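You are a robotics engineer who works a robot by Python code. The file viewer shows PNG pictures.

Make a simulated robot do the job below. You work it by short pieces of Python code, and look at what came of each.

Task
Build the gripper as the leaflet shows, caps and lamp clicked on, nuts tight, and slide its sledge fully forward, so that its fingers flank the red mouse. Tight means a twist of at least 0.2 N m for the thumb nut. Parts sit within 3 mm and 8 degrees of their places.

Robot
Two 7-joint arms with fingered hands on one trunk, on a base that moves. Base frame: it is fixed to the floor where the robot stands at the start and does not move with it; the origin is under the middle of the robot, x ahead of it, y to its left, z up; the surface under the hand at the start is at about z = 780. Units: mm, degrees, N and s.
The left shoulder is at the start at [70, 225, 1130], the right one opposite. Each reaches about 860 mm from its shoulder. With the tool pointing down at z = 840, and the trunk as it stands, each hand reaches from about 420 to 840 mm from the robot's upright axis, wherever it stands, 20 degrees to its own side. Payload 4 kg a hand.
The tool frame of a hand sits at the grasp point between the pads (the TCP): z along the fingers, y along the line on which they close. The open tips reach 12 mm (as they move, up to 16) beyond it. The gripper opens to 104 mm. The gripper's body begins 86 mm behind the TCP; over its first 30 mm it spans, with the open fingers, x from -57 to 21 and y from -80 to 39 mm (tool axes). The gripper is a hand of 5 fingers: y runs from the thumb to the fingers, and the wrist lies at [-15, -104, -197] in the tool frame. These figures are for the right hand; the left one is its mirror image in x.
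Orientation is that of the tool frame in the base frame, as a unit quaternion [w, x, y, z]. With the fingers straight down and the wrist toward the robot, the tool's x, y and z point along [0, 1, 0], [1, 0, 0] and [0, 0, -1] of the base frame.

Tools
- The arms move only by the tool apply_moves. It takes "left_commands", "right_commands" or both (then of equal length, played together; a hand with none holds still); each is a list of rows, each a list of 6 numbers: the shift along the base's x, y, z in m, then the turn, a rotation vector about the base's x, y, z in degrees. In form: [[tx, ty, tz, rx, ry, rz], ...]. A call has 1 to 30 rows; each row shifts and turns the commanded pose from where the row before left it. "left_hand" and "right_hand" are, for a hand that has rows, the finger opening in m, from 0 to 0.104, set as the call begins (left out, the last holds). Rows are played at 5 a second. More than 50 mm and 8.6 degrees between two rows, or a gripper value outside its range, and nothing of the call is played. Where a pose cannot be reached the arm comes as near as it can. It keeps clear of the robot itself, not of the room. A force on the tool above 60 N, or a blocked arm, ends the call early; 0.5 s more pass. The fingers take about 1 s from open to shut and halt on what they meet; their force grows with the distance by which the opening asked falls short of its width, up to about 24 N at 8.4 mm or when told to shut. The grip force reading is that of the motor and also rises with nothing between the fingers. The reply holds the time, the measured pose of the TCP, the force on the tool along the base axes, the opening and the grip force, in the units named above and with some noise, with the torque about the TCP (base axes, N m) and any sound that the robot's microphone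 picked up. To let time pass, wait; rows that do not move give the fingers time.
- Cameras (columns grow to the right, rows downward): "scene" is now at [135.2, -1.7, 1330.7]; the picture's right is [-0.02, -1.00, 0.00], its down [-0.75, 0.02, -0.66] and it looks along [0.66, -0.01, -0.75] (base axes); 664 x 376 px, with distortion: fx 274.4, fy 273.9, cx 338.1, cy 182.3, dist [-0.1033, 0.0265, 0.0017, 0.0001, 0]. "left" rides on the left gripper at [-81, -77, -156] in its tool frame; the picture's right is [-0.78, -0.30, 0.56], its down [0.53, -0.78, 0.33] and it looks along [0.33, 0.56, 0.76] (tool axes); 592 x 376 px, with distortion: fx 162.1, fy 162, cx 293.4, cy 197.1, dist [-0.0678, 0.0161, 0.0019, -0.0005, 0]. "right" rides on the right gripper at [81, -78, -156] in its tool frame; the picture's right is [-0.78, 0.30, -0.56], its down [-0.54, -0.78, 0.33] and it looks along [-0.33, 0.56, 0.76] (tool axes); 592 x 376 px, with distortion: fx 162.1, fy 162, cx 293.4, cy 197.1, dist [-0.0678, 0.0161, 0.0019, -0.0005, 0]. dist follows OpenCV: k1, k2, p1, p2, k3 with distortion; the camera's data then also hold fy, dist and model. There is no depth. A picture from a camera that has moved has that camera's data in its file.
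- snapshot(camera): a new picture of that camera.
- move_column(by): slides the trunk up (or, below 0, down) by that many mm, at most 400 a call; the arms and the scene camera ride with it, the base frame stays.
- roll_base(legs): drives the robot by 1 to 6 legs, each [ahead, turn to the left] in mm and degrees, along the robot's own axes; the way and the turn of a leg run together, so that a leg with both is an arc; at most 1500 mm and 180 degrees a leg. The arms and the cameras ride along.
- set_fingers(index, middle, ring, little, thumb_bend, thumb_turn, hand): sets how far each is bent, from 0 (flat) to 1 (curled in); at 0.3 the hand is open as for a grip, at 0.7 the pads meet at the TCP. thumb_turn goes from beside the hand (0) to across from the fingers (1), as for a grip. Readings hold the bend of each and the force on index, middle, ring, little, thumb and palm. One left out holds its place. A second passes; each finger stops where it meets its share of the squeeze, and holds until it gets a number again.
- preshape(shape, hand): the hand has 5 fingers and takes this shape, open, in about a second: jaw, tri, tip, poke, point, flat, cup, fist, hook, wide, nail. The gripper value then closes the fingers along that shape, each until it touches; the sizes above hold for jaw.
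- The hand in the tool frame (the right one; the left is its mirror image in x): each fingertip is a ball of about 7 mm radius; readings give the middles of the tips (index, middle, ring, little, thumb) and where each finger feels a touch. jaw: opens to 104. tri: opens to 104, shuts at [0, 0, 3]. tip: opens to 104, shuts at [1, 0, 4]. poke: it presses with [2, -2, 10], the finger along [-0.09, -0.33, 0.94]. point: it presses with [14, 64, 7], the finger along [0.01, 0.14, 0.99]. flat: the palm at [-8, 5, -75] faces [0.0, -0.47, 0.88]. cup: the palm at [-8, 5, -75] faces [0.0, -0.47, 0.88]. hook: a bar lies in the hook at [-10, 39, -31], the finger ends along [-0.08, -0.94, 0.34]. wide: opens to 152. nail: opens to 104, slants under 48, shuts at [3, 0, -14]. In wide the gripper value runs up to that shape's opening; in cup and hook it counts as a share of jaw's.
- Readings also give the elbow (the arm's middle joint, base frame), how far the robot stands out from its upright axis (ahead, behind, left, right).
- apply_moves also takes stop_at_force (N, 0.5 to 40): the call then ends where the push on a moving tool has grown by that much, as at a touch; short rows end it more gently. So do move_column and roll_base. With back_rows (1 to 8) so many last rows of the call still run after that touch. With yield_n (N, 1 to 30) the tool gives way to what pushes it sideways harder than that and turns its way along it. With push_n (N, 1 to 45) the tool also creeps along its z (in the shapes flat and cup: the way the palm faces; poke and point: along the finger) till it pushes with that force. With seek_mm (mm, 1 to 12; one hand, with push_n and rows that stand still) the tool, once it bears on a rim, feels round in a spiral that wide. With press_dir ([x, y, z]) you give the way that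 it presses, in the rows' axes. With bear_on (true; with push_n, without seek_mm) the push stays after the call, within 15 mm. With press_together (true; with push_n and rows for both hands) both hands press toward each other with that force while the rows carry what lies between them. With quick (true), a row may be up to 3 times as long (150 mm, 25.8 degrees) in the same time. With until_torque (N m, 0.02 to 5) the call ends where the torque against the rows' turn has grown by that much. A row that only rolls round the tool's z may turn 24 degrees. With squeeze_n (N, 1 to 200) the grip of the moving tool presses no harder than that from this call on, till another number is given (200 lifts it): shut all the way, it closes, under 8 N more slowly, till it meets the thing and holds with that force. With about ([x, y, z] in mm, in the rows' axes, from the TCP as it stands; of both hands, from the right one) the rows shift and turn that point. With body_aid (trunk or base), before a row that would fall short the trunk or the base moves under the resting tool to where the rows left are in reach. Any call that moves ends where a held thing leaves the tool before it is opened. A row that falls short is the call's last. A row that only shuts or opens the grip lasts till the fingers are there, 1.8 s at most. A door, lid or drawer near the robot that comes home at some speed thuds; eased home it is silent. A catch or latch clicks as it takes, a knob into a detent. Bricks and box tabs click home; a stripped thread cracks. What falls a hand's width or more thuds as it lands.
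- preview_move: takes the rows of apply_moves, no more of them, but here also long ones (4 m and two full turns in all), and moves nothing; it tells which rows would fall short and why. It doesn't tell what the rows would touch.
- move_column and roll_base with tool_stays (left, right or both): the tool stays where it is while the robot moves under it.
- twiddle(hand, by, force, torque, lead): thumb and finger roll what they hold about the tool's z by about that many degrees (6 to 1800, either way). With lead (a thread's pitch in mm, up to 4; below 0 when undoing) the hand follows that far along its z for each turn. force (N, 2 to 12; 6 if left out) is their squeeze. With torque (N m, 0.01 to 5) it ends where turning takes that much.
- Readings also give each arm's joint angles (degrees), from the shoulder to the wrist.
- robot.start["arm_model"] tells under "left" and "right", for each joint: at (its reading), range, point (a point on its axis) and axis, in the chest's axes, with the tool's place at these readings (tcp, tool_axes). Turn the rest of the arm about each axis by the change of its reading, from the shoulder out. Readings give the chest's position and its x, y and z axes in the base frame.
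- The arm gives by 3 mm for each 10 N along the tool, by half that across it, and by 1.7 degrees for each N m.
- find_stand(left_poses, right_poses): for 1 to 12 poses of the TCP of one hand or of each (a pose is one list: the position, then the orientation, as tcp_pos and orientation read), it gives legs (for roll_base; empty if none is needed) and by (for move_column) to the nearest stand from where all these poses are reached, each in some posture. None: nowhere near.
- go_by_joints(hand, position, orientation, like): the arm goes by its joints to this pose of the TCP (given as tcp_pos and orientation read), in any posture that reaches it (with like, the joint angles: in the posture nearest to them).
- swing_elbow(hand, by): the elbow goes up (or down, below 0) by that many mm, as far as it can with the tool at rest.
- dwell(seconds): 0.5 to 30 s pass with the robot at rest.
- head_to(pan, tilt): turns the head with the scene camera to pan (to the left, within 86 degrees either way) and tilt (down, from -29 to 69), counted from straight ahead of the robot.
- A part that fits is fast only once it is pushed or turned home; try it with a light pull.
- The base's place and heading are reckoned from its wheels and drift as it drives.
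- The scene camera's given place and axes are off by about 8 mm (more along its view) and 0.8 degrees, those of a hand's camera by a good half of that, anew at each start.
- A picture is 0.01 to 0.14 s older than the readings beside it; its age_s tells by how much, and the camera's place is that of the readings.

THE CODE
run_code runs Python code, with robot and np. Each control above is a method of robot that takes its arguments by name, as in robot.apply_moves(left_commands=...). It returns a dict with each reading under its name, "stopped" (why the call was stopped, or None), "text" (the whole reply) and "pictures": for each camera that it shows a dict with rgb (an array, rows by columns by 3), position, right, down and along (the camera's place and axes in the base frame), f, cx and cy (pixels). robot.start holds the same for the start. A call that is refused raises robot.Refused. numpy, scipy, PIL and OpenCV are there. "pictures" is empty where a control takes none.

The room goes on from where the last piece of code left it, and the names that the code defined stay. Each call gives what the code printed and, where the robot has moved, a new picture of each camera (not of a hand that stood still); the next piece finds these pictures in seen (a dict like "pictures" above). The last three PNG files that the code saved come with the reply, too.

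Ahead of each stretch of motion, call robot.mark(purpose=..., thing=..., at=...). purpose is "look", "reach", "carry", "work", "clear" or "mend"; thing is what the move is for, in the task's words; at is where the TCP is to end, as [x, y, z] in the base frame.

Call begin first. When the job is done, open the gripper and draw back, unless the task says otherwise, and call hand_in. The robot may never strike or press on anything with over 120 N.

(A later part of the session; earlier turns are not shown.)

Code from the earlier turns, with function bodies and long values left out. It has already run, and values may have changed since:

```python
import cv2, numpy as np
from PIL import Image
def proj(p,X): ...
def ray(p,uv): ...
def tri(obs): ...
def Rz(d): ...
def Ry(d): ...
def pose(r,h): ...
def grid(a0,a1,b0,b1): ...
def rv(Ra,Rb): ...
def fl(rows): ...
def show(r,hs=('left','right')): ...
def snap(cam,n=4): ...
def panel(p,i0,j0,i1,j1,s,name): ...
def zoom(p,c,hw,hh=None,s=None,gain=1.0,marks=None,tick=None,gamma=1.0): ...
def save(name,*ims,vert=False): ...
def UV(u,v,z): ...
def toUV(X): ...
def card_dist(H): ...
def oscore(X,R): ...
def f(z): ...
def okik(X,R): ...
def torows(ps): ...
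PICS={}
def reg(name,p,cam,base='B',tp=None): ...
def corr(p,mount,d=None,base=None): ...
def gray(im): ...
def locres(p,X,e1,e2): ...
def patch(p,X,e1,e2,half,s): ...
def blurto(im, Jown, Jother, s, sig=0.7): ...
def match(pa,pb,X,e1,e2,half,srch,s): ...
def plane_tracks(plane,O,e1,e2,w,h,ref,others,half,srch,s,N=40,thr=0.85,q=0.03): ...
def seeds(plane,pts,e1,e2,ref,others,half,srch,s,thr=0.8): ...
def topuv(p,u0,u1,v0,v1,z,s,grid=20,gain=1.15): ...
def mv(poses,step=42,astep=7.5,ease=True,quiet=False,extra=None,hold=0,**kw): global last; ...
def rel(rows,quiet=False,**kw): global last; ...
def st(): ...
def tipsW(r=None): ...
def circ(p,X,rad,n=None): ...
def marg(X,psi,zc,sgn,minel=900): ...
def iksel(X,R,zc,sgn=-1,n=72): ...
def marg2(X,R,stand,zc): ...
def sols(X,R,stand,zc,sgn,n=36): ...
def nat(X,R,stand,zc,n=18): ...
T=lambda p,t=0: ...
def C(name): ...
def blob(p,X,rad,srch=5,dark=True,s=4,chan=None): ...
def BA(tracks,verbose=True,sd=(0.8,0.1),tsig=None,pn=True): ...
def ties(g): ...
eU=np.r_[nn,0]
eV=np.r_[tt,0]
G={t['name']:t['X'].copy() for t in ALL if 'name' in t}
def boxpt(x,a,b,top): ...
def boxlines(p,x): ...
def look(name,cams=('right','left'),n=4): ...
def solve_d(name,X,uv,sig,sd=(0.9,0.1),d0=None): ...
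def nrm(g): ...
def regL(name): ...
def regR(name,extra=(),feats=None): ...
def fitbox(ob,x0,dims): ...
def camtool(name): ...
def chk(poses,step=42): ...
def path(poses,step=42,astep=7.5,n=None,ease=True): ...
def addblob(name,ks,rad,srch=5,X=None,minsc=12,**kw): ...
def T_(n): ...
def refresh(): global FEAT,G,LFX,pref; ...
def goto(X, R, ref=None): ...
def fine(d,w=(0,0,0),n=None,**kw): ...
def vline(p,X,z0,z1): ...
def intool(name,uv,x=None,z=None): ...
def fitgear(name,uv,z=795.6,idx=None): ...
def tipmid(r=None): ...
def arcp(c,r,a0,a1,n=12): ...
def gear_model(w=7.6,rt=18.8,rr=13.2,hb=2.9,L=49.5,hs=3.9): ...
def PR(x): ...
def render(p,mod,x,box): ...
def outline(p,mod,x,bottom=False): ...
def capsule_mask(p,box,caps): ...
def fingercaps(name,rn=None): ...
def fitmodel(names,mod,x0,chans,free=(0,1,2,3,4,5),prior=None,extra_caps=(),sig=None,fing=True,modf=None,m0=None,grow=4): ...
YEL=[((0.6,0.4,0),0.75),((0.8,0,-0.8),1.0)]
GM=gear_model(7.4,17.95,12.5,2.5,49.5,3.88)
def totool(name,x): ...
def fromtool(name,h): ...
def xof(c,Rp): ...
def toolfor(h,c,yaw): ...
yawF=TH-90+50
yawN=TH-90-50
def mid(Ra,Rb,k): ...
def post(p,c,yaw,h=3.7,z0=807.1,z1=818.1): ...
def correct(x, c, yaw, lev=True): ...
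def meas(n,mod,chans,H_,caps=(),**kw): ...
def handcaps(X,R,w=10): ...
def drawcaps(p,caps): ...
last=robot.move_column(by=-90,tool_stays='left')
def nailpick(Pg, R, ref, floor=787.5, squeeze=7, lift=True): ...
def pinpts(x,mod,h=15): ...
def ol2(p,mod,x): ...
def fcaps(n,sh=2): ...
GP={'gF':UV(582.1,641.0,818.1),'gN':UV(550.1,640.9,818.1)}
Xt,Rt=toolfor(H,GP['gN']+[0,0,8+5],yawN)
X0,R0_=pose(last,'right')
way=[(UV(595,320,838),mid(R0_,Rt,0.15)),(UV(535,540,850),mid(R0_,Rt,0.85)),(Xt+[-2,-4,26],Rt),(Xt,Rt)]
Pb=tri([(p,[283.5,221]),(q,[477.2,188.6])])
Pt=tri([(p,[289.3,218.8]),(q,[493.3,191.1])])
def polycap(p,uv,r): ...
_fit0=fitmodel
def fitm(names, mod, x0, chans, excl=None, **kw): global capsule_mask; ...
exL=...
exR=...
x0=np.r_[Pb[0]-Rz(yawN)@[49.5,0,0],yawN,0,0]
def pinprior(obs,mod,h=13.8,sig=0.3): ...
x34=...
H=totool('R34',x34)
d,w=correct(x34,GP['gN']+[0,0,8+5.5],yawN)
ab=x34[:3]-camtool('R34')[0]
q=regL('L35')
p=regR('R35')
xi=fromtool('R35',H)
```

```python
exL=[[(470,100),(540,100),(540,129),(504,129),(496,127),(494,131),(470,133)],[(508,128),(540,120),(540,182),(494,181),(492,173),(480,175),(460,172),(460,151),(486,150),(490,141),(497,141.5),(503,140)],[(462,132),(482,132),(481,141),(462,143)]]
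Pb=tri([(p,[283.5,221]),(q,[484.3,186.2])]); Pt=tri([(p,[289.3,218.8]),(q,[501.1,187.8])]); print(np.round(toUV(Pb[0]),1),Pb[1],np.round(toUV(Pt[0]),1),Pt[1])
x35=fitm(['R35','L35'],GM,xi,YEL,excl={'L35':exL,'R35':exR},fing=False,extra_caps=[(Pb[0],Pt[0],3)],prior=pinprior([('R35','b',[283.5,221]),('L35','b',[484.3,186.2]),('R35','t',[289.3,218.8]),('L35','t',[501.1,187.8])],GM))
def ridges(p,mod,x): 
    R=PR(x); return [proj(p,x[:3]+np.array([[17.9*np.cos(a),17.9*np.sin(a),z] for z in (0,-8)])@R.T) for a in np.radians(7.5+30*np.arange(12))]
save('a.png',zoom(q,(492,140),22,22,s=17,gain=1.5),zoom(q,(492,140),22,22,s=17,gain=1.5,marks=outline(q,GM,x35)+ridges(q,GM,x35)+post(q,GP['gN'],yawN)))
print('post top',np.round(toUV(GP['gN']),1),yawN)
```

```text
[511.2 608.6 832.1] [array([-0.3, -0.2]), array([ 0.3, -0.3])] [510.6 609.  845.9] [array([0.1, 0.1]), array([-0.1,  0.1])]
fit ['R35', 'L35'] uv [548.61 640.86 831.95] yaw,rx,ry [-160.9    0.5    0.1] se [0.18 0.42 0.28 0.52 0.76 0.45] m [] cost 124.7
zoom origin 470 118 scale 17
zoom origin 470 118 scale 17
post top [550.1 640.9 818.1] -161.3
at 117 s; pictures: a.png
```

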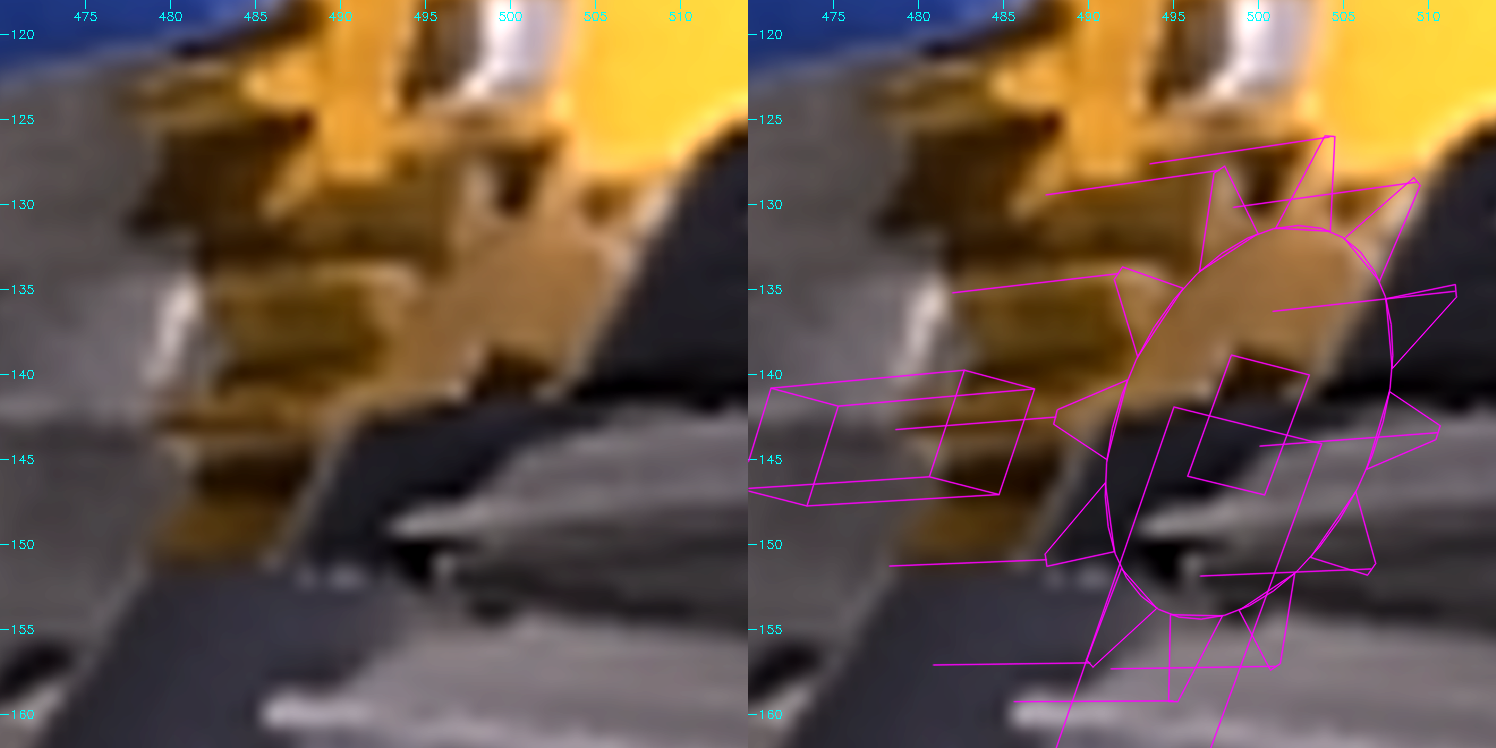

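```python
print([k for k in PICS.keys()])
ims=[]
for n in ['L26','L27','L30','L33','L34','L35']:
    if n not in PICS: continue
    p=C(n)
    mk=[proj(p,G[k]) for k in ['knob2','gN2','gF2','lN2','lF2','sF2','sR2','frFT','frNB']]
    c=proj(p,UV(555,660,815))
    im=zoom(p,c,55,45,s=5,gain=1.2,marks=mk); cv2.putText(im,n,(450,440),0,0.8,(0,0,255),2); ims.append(im)
Image.fromarray(np.vstack([np.hstack(ims[:3]),np.hstack(ims[3:6])])).save('a.png')
```

```text
['S0', 'L0', 'R0', 'S0b', 'S1', 'L1a', 'R1', 'L1', 'S2', 'R2', 'L2', 'R3', 'L3', 'R4', 'L4', 'S4', 'S3', 'R5', 'L5', 'S5', 'R6', 'L6', 'S6', 'R7', 'R8', 'R9', 'L9', 'R10', 'L10', 'R11', 'L11', 'R12', 'L12', 'R13', 'L13', 'R14', 'R15', 'R16', 'S16', 'R17', 'R18', 'R19', 'R20', 'L20', 'R21', 'L21', 'R22', 'L22', 'R23', 'L23', 'R24', 'L24', 'R25', 'L25', 'R26', 'L26', 'S26', 'R27', 'L27', 'R28', 'R29', 'S29', 'R30', 'L30', 'S30', 'R31', 'L31', 'S31', 'R32', 'L32', 'R33', 'L33', 'R34', 'L34', 'S34', 'R35', 'L35']
zoom origin 423 83 scale 5
zoom origin 422 83 scale 5
zoom origin 423 83 scale 5
zoom origin 423 83 scale 5
zoom origin 423 83 scale 5
zoom origin 423 83 scale 5
at 117 s; pictures: a.png
```

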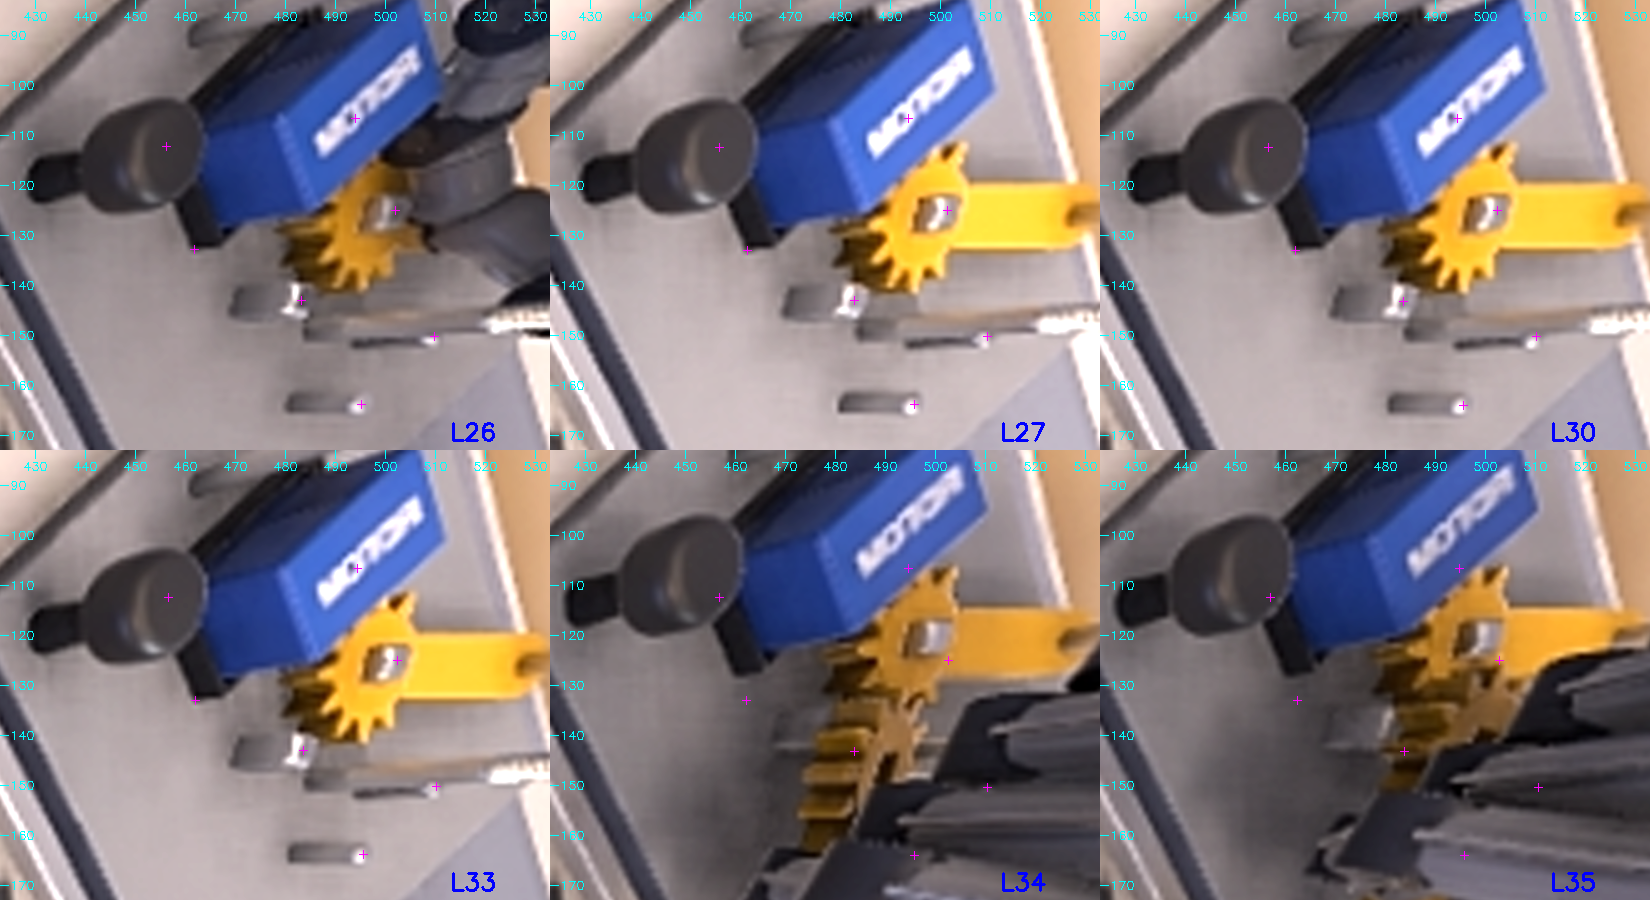

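```python
p,q,s_=look('36',('right','left','scene'))
q=regL('L36'); p=regR('R36')
def smarks(p,dv=0):
    return [proj(p,G[k]+eV*dv) for k in ['knob2','gN2','gF2','lN2','lF2','sF2','sR2','frFT','frNB']]
save('a.png',zoom(q,(490,170),100,100,s=5,gain=1.2,marks=smarks(q,8)))
c=proj(p,UV(550,630,825))
save('b.png',zoom(p,c,120,100,s=5,gain=1.3,marks=smarks(p,8)))
c=proj(s_,UV(550,630,825))
save('c.png',zoom(s_,c,60,50,s=9,gain=1.2,marks=smarks(s_,8)))
```

```text
reg L36 n 45 inl 42 med 0.11 d [-0.45 -0.46  0.25 -0.04  0.06  0.05]
reg R36 n 2 inl 2 med 0.21 d [-0.08 -1.09 -0.43 -0.05  0.   -0.02]
   err [0.15 0.28]
zoom origin 390 70 scale 5
zoom origin 189 144 scale 5
zoom origin 106 191 scale 9
at 117 s; pictures: a.png, b.png, c.png
```

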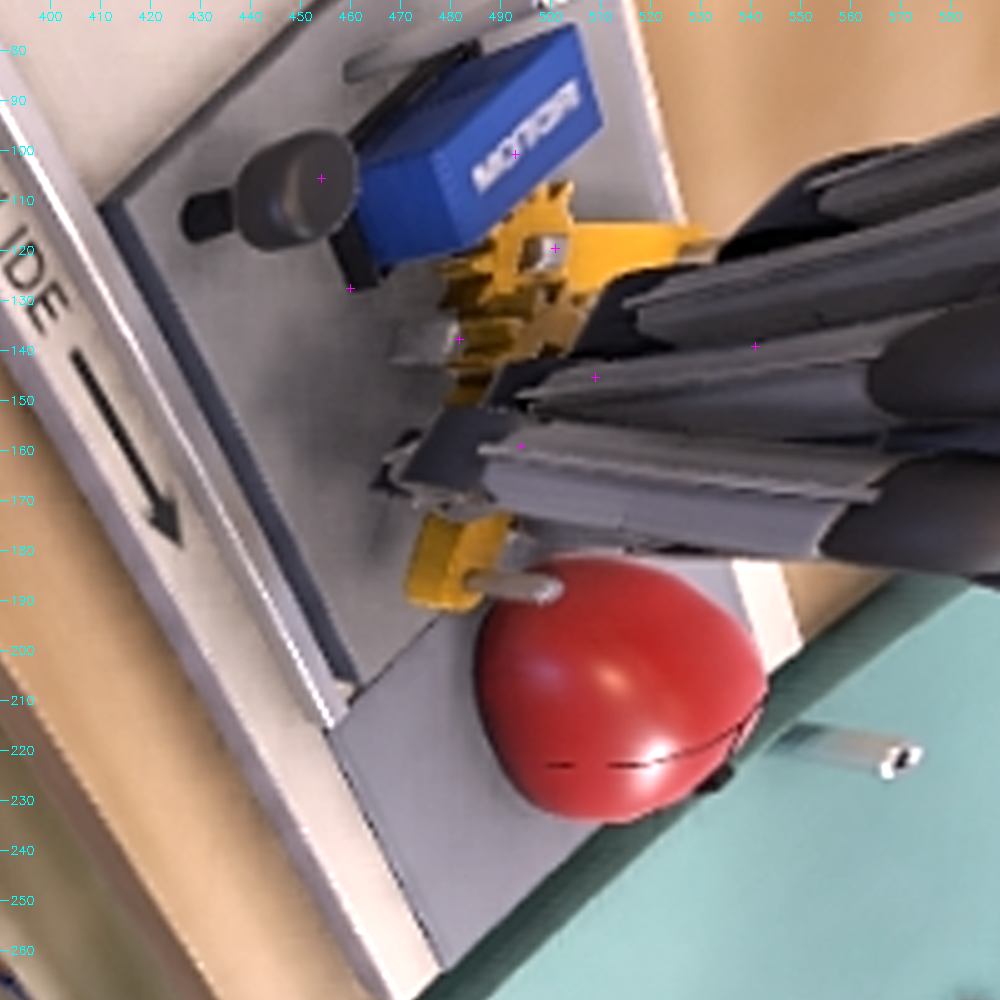

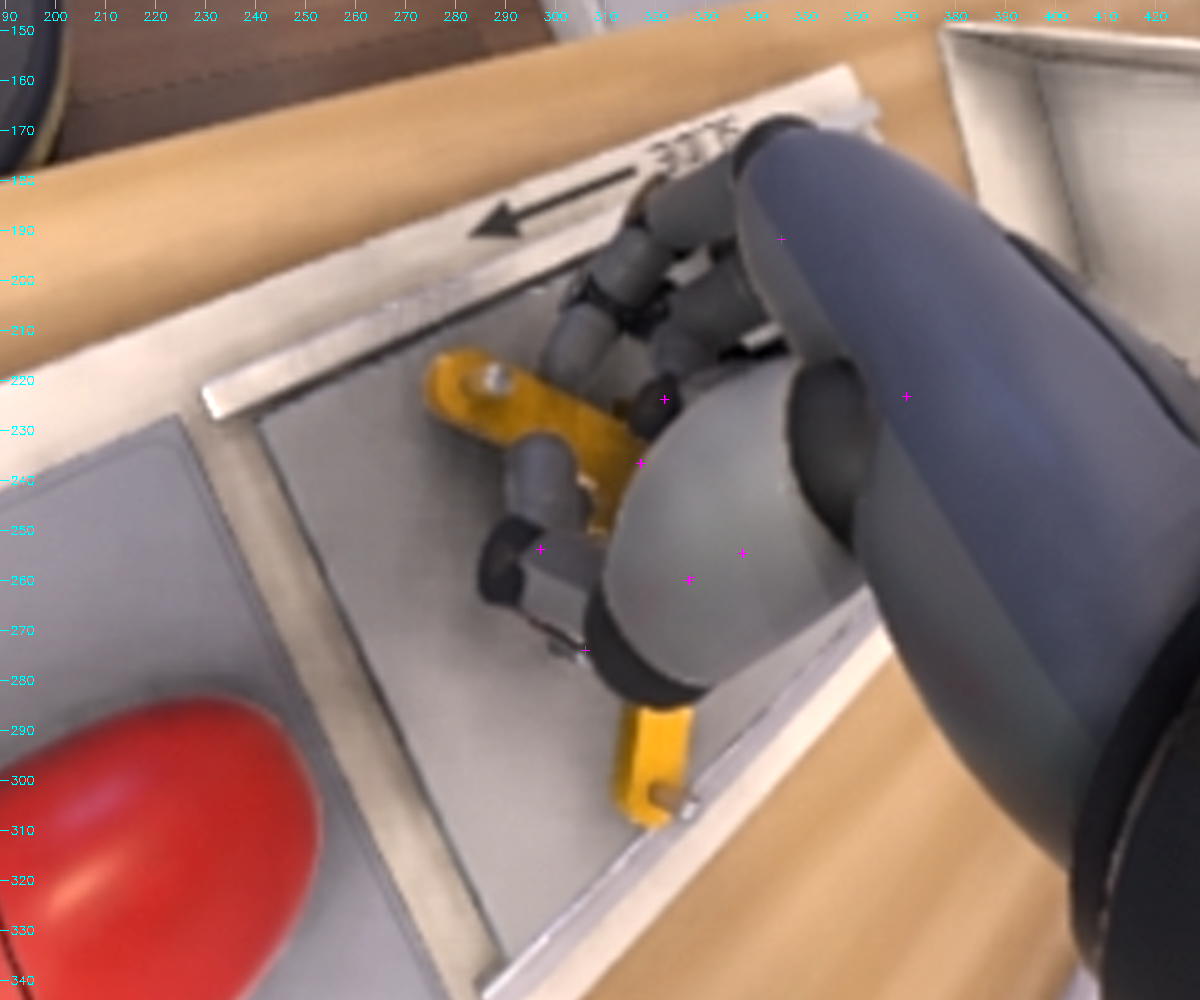

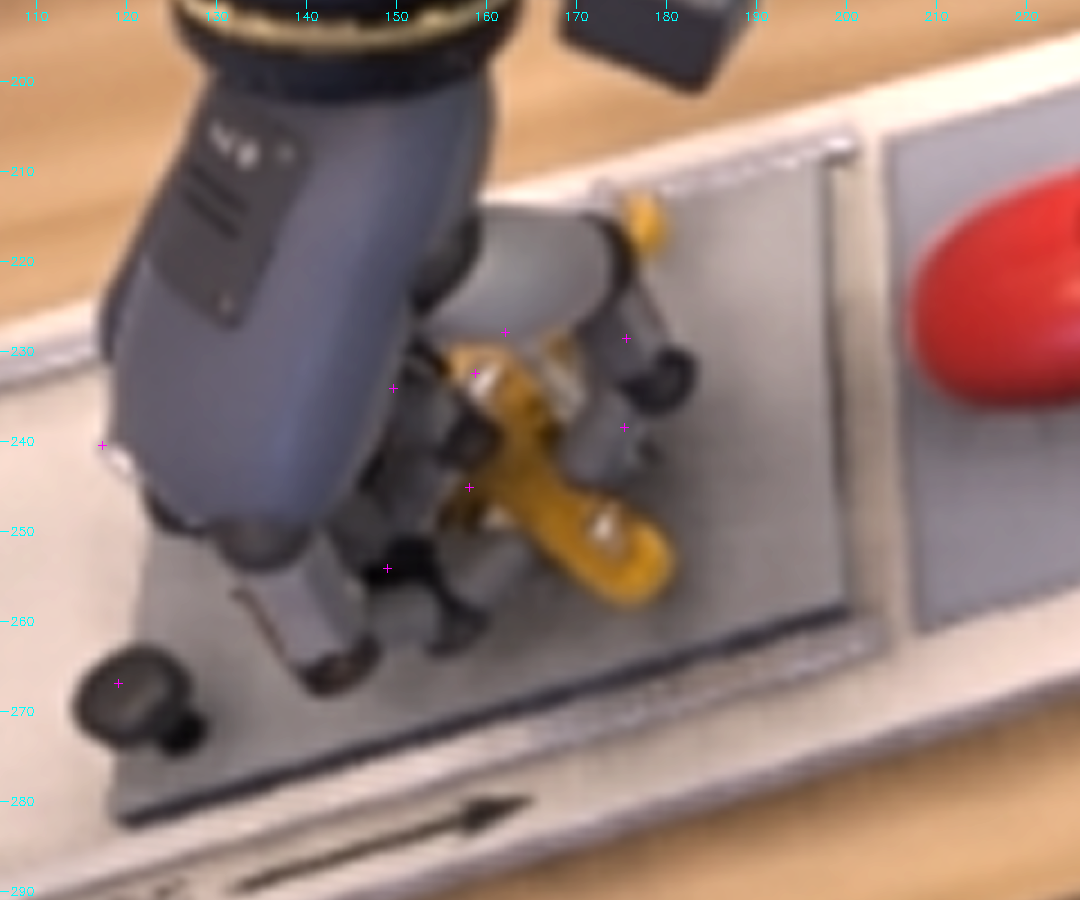

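```python
SF={'text':(UV(566,682,829),9),'knob':(UV(516,707.6,830.6),13),'frame':(UV(543,664,809),7),'gear':(UV(582,641,815),8),'knobfoot':(UV(516,707.6,809),8)}
def sledge(name,dv0=0,ref='L33',feats=None):
    out=[]
    pb=C(name)
    for k,(X,half) in (feats or SF).items():
        pa=dict(C(ref)); pa['position']=np.array(pa['position'])+eV*dv0
        m=match(pa,pb,X+eV*dv0,eU,eV,half,4,2)
        if m: d=m[1]-X; print('  ',k,'score %.2f du %.2f dv %.2f'%(m[0],d@eU,d@eV)); out.append((m[0],d@eU,d@eV))
    o=np.array([a for a in out if a[0]>0.9]); return np.median(o[:,1:],axis=0) if len(o) else None
for n,d0 in (('L27',0),('L30',0),('L34',8),('L35',8),('L36',8)): print(n, sledge(n,d0))
ob=None
x36=fitm(['R36','L36'],GM,x35,YEL,excl={'L36':exL,'R36':exR},fing=False)
print(toUV(x35[:3]),x35[3:])
print(np.round([toUV(t) for t in tipsW()],1))
```

```text
text score 1.00 du 0.00 dv 0.01
   knob score 1.00 du 0.12 dv -0.10
   frame score 1.00 du 0.12 dv 0.02
   gear score 0.99 du -0.04 dv 0.01
   knobfoot score 1.00 du 0.06 dv 0.00
L27 [0.0598782  0.01145481]
   text score 1.00 du -0.01 dv 0.02
   knob score 1.00 du -0.00 dv 0.01
   frame score 1.00 du 0.02 dv -0.00
   gear score 1.00 du -0.02 dv -0.02
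   knobfoot score 1.00 du 0.03 dv -0.00
L30 [-0.001945   -0.00306797]
   text score 0.99 du -0.28 dv 7.74
   knob score 0.90 du -0.09 dv 7.00
   frame score 0.98 du 0.06 dv 7.64
   gear score 0.70 du -0.31 dv 7.39
   knobfoot score 0.98 du 0.19 dv 7.39
L34 [-0.0168272   7.51457081]
   text score 0.99 du -0.35 dv 7.85
   knob score 0.89 du -0.22 dv 6.98
   frame score 0.97 du 0.12 dv 7.43
   gear score 0.50 du 0.14 dv 8.31
   knobfoot score 0.97 du 0.39 dv 7.20
L35 [0.12482458 7.43130879]
   text score 0.99 du -0.35 dv 7.86
   knob score 0.89 du -0.20 dv 6.98
   frame score 0.97 du 0.12 dv 7.43
   gear score 0.50 du 0.15 dv 8.33
   knobfoot score 0.97 du 0.39 dv 7.21
L36 [0.12353569 7.42949832]
fit ['R36', 'L36'] uv [539.77 641.18 839.59] yaw,rx,ry [-157.   -10.4  -21.4] se [0.18 0.22 0.16 0.47 1.   0.59] m [] cost 853.2
[548.60853094 640.8610557  831.95098917] [-160.90881184    0.46881298    0.06326633]
[[516.1 632.7 831.2]
 [532.4 613.5 836. ]]
at 117 s; pictures: none, as the robot has not moved
```

```python
DV=7.5
p,q=C('R36'),C('L36')
gN_=GP['gN']+eV*DV
a=zoom(p,(297,232),30,25,s=14,gain=1.5,marks=ol2(p,GM,x35))
b=zoom(q,(490,160),30,40,s=12,gain=1.4,marks=ol2(q,GM,x35)+post(q,gN_,yawN))
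save('a.png',a); save('b.png',b)
```

```text
zoom origin 267 207 scale 14
zoom origin 460 120 scale 12
at 117 s; pictures: a.png, b.png
```

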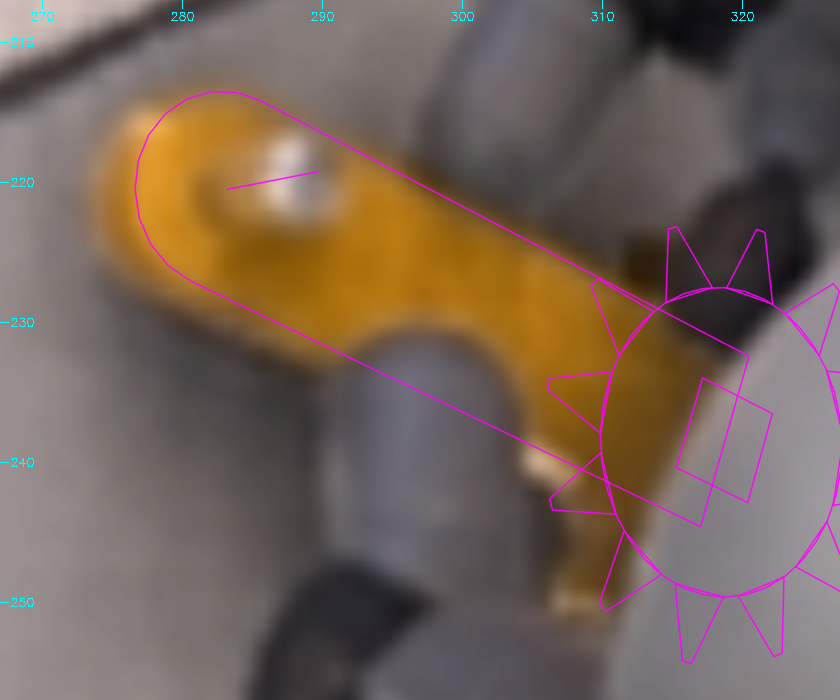

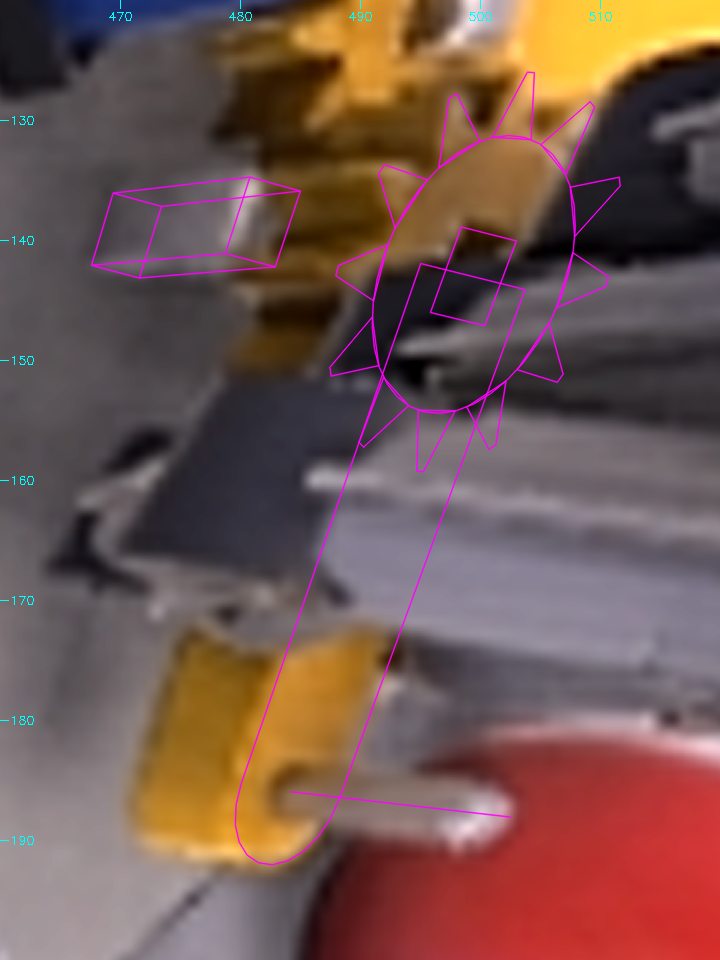

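```python
H=totool('R36',x35)
cN=GP['gN']+eV*DV; cN[2]=829.5
d,w=correct(x35,cN,yawN); print(d,w)
X0,R0_=pose(last,'right')
robot.mark(purpose='carry',thing='gear arm',at=list(map(float,X0+d+[0,0,-14])))
ab=list(map(float,x35[:3]-X0))
rel([list(d*k)+list(w*k) for k in (0.3,0.3,0.22,0.13,0.05)],about=ab)
p,q=look('37'); q=regL('L37'); p=regR('R37')
x37=fromtool('R37',H); print(toUV(x37[:3]),x37[3:], 'target',toUV(cN))
print(sledge('L37',DV))
gN_=GP['gN']+eV*DV
a=zoom(p,(297,232),30,25,s=14,gain=1.5,marks=ol2(p,GM,x37))
b=zoom(q,(487,155),30,40,s=12,gain=1.4,marks=ol2(q,GM,x37)+post(q,gN_,yawN))
save('a.png',a); save('b.png',b)
```

```text
[ 4.12811943  6.48219029 -2.45098917] [-0.46902714 -0.06166567 -0.39118594]
t 118.6 stop: None | X [723.7 395.7 816.3] uv [530.5 631.6] psi 105.4 z [ 0.033 -0.169] F [0.5, 0.5, -0.3] T [0.08, -0.03, -0.03] w 11.3 g 6.5
   tips [3.5, 11.7, -14.0] [1.9, -13.8, -14.8] ff [5.8, 0.0, 0.1, 0.0, 6.3, 0.0] q [76.7, 8.3, -82.6, 68.6, 97.7, -73.7, -53.4] el [564.6, 92.1, 1034.4]
   >> right_touch: [[-1.5, 6.0, -9.0], -, -, -, [-0.8, -9.2, -8.1]]
reg L37 n 46 inl 43 med 0.12 d [-0.46 -0.47  0.26 -0.04  0.05  0.06]
reg R37 n 5 inl 5 med 0.14 d [-0.49 -0.47 -0.15 -0.02  0.02  0.01]
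   err [0.06 0.1  0.24 0.16 0.14]
[550.84388212 647.99639411 829.88146746] [-160.9227705    -0.26141254    0.14961928] target [550.1 648.4 829.5]
   text score 0.98 du -0.40 dv 7.83
   knob score 0.86 du -0.35 dv 7.05
   frame score 0.98 du -0.19 dv 7.64
   gear score 0.56 du 0.42 dv 6.35
   knobfoot score 0.97 du 0.38 dv 7.16
[-0.19300869  7.63750144]
zoom origin 267 207 scale 14
zoom origin 457 115 scale 12
at 119 s; pictures: scene, right, a.png, b.png
```

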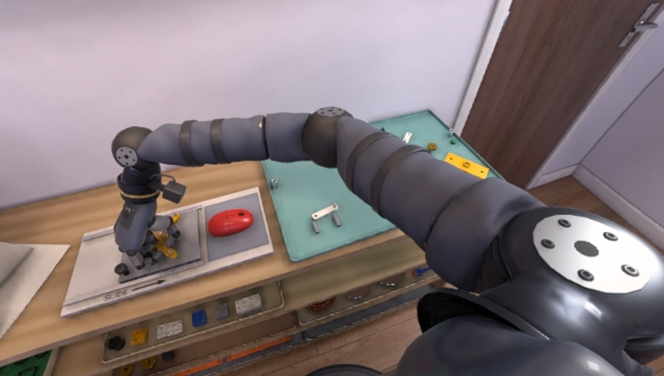

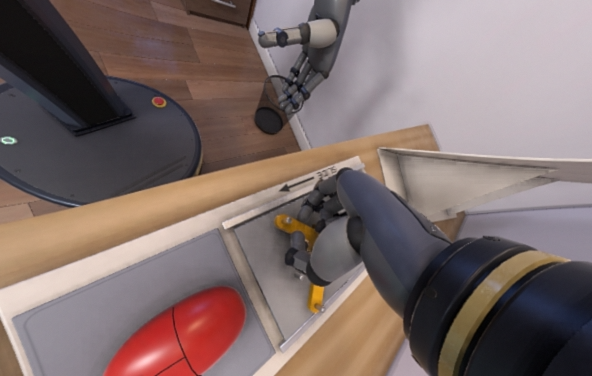

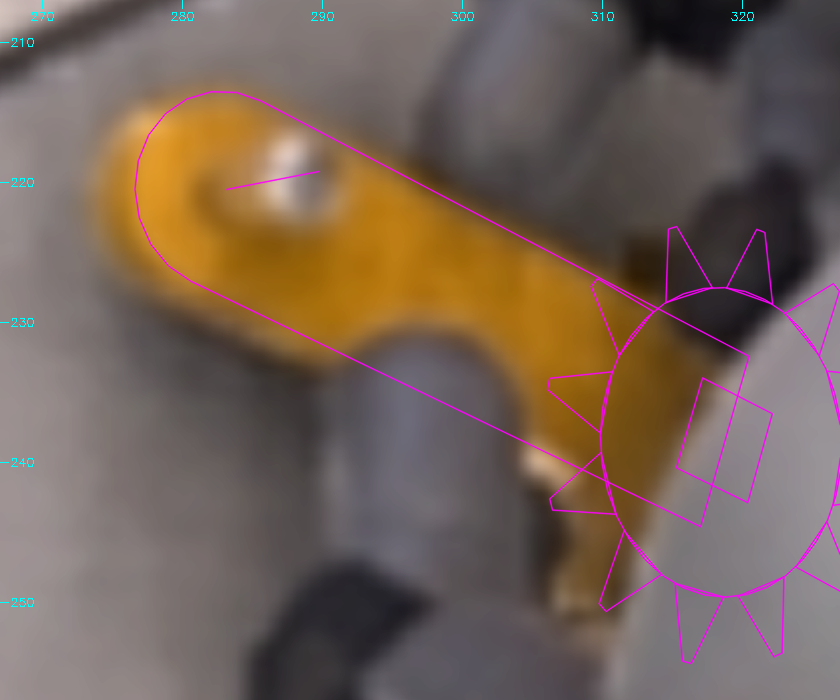

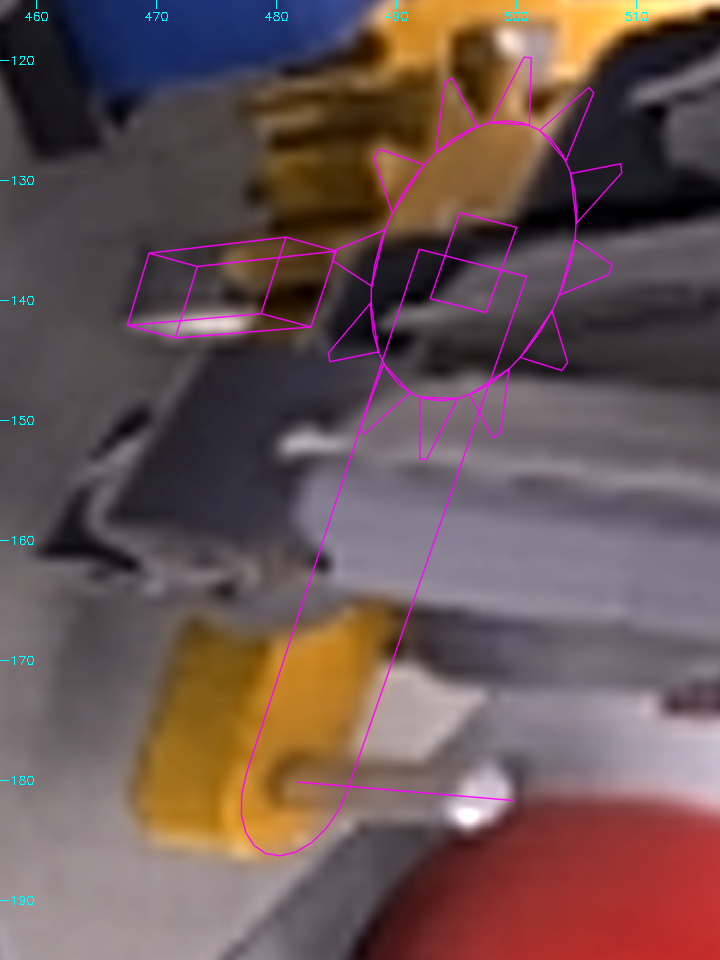

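```python
c=-0.6*eU+0.35*eV
rel([list(c*0.6+[0,0,-1.5])+[0,0,-0.2],list(c*0.4+[0,0,-1.5])+[0,0,-0.15]]+[[0,0,-2,0,0,0]]*6,stop_at_force=2.5)
p,q=look('38'); q=regL('L38'); p=regR('R38')
x38=fromtool('R38',H); print(toUV(x38[:3]),x38[3:])
print(sledge('L38',DV))
a=zoom(p,(297,232),30,25,s=14,gain=1.5,marks=ol2(p,GM,x38))
b=zoom(q,(480,155),30,40,s=12,gain=1.4,marks=ol2(q,GM,x38)+post(q,gN_,yawN))
save('a.png',a); save('b.png',b)
```

```text
t 120.6 stop: stopped in row 7 (right hand): the force on the tool changed by as much as was asked; the commanded pose now lies on the row's line, as far along as the tool got | X [722.5 395.8 808. ] uv [529.4 631.2] psi 105.0 z [ 0.034 -0.17 ] F [0.3, 1.3, 0.3] T [0.01, 0.0, 0.0] w 11.2 g 6.2
   tips [2.9, 10.9, -15.9] [1.9, -13.8, -14.8] ff [5.8, 0.1, 0.0, 0.0, 5.8, 0.0] q [75.8, 8.4, -82.8, 68.6, 96.9, -72.9, -53.2] el [563.1, 87.3, 1024.7]
   >> right_touch: [[-0.9, 6.0, -8.8], -, -, -, [1.4, -8.7, -8.2]]
   >> stopped in row 7 (right hand): the force on the tool changed by as much as was asked; the commanded pose now lies on the row's line, as far along as the tool got
reg L38 n 45 inl 39 med 0.15 d [-0.46 -0.4   0.25 -0.05  0.05  0.05]
reg R38 n 4 inl 4 med 0.15 d [-0.47 -0.45  0.06 -0.    0.01 -0.01]
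   err [0.06 0.22 0.09 0.29]
[549.96570076 648.23175759 820.0325129 ] [-161.33249839   -0.19785094    0.11770308]
   text score 0.98 du -0.40 dv 7.84
   knob score 0.80 du -0.53 dv 7.14
   frame score 0.98 du -0.59 dv 8.07
   knobfoot score 0.97 du 0.34 dv 7.20
[-0.39542596  7.84358123]
zoom origin 267 207 scale 14
zoom origin 450 115 scale 12
at 121 s; pictures: scene, right, a.png, b.png
```

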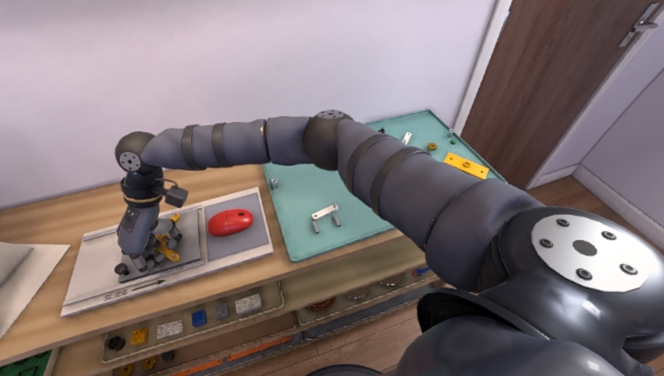

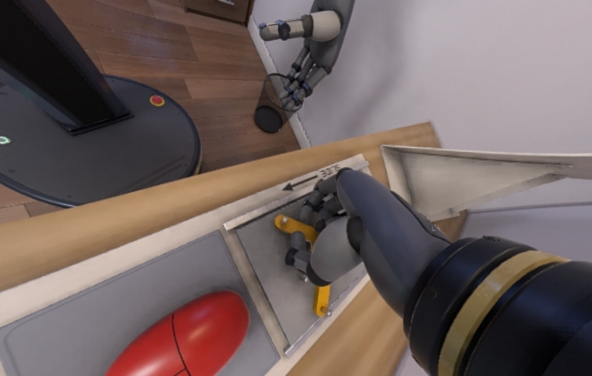

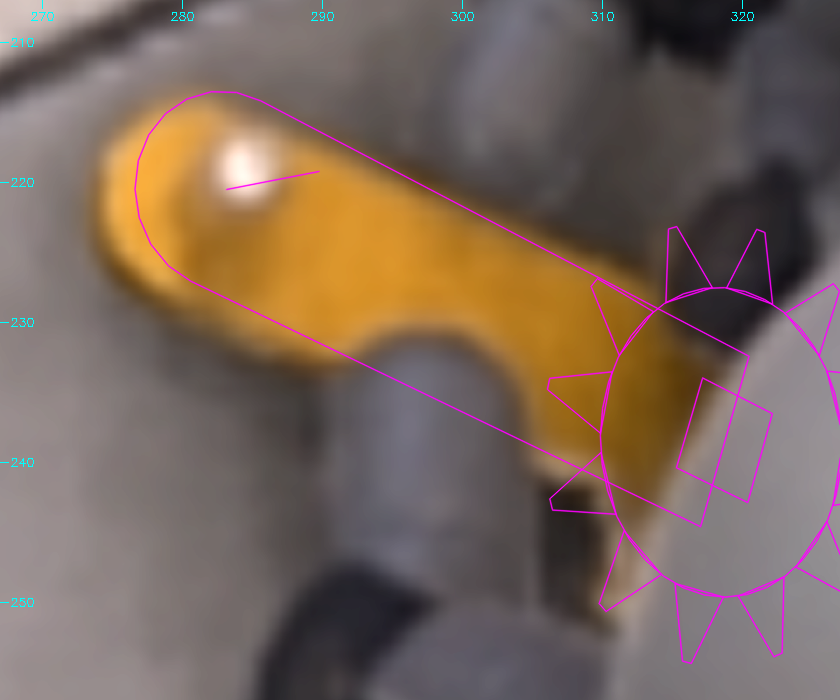

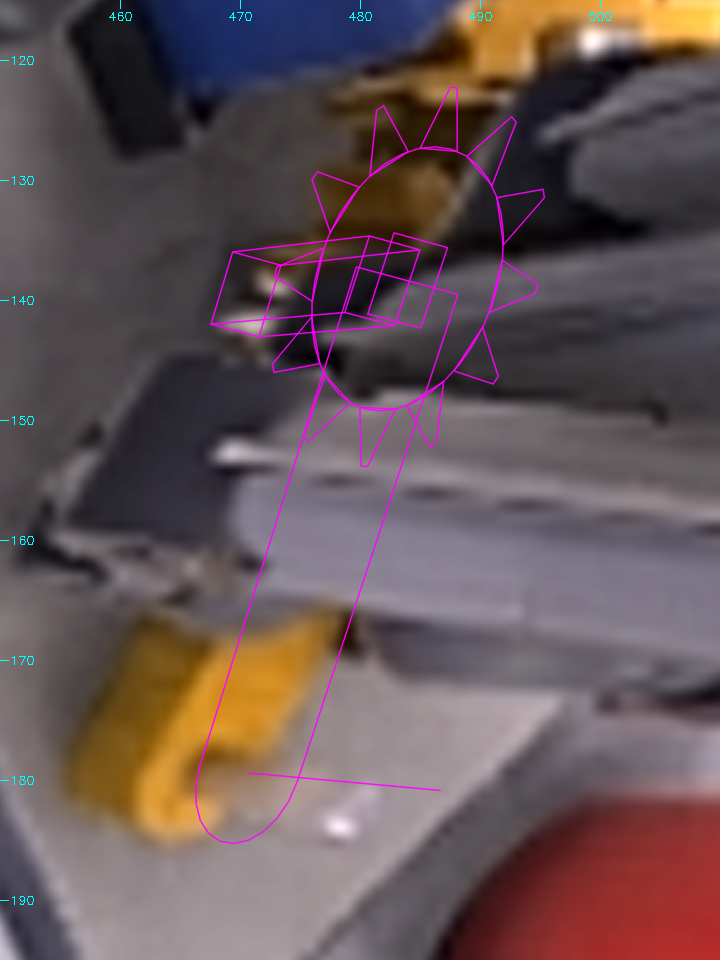

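```python
s_=look('38',('scene',))[0]
a=zoom(p,(300,235),32,28,s=13,gain=1.8,gamma=0.8)
b=zoom(q,(478,150),30,40,s=12,gain=1.9,gamma=0.8)
c=zoom(s_,proj(s_,UV(545,635,820)),25,22,s=18,gain=1.3)
save('a.png',a); save('b.png',b); save('c.png',c)
```

```text
zoom origin 268 207 scale 13
zoom origin 448 110 scale 12
zoom origin 139 223 scale 18
at 121 s; pictures: a.png, b.png, c.png
```

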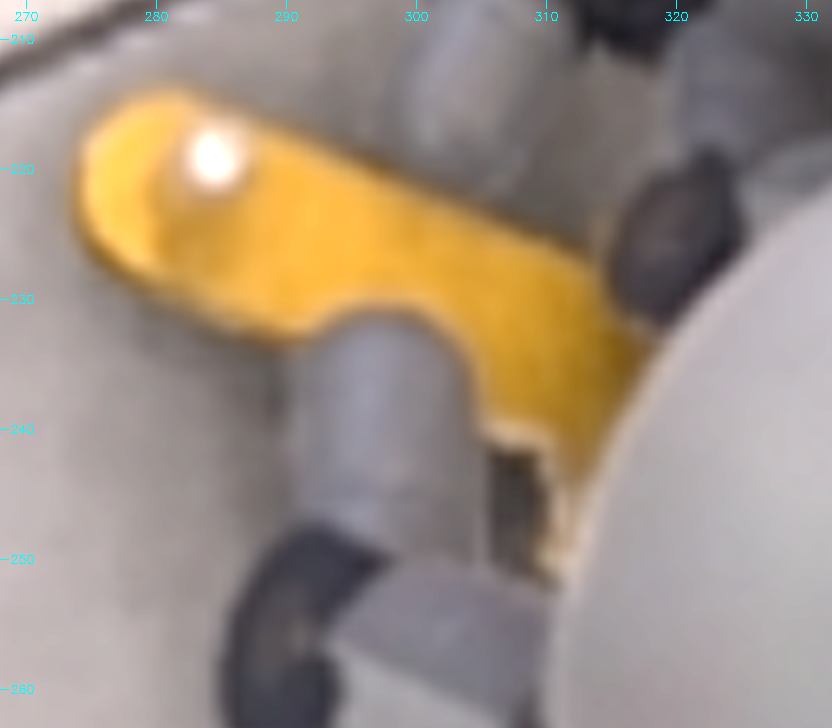

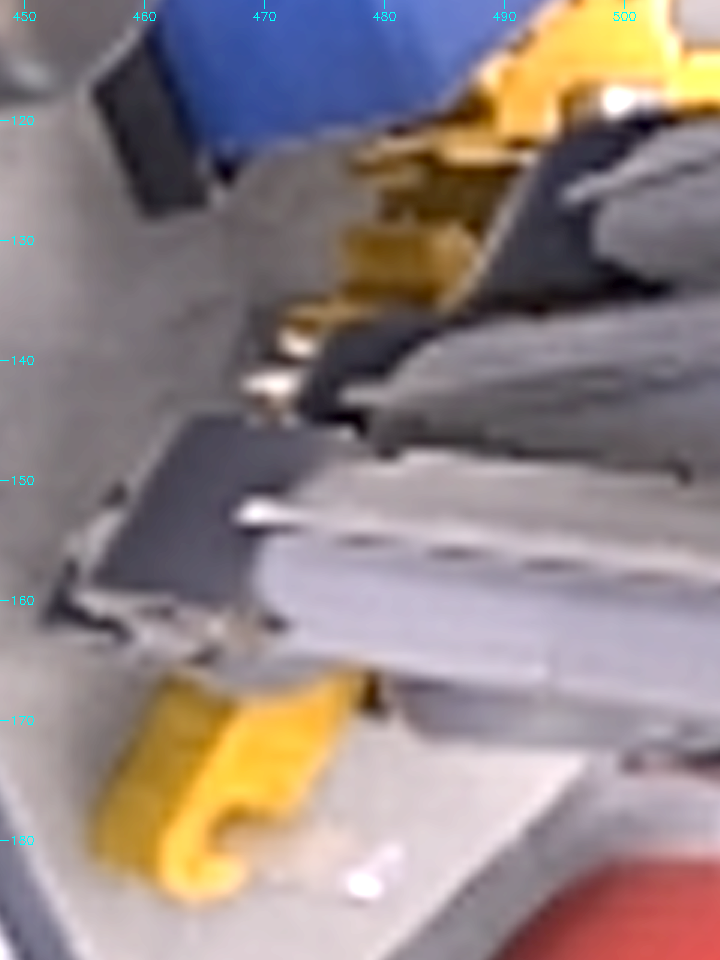

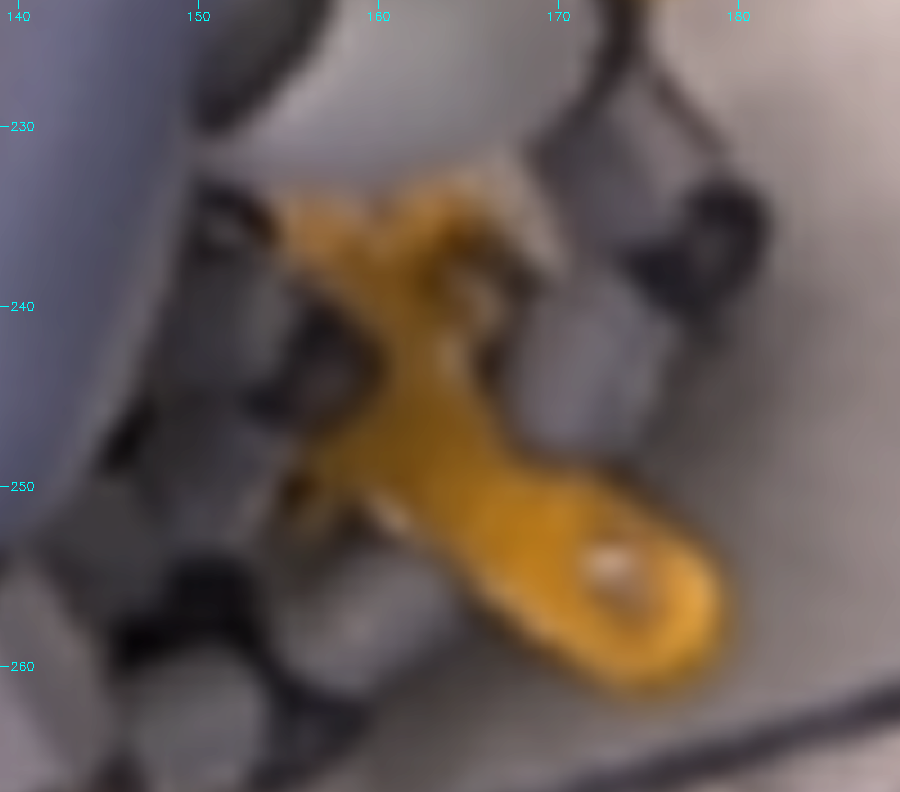

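```python
exL8=[[(440,100),(540,100),(540,128),(440,128)],[(491,125),(540,120),(540,172),(478,171),(478,164),(470,168),(461,165),(450,165),(450,150),(463,144),(473,144),(476,137),(486,135)]]
exR8=[[(289,240),(293,231),(301,229),(306,240),(306,270),(284,270)],[(309,262),(313,241),(319,232),(314,229),(314,222),(307,222),(296,217),(296,205),(345,205),(345,262)]]
xi=x38.copy(); 
best=[]
for ry in (8,13):
    R_=Rz(-161.3)@Ry(ry); piv=x38[:3]+PR(x38)@[36,0,-4]; c_=piv-R_@[36,0,-4]
    xi=np.r_[c_,-161.3,0,ry]
    xx=fitm(['R38','L38'],GM,xi,YEL,excl={'L38':exL8,'R38':exR8},fing=False,prior=pinprior([('R38','t',(285,219.3)),('L38','t',(479.3,182.7))],GM))
    best.append(xx)
x38f=best[-1]
a=zoom(p,(300,235),32,28,s=13,gain=1.6,gamma=0.8,marks=ol2(p,GM,x38f))
b=zoom(q,(478,150),30,40,s=12,gain=1.9,gamma=0.8,marks=ol2(q,GM,x38f)+outline(q,GM,x38f,True))
save('a.png',a); save('b.png',b)
print('hole bottom',toUV(x38f[:3]+PR(x38f)@[0,0,-8]))
```

```text
fit ['R38', 'L38'] uv [548.69 648.05 826.28] yaw,rx,ry [-160.     4.6  -11.3] se [0.16 0.24 0.23 0.36 0.81 0.45] m [] cost 631.0
fit ['R38', 'L38'] uv [548.62 648.74 824.81] yaw,rx,ry [-159.6    5.6   -9.6] se [0.19 0.26 0.25 0.4  0.87 0.49] m [] cost 612.2
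zoom origin 268 207 scale 13
zoom origin 448 110 scale 12
hole bottom [549.57811536 649.95324773 816.95687419]
at 121 s; pictures: a.png, b.png
```

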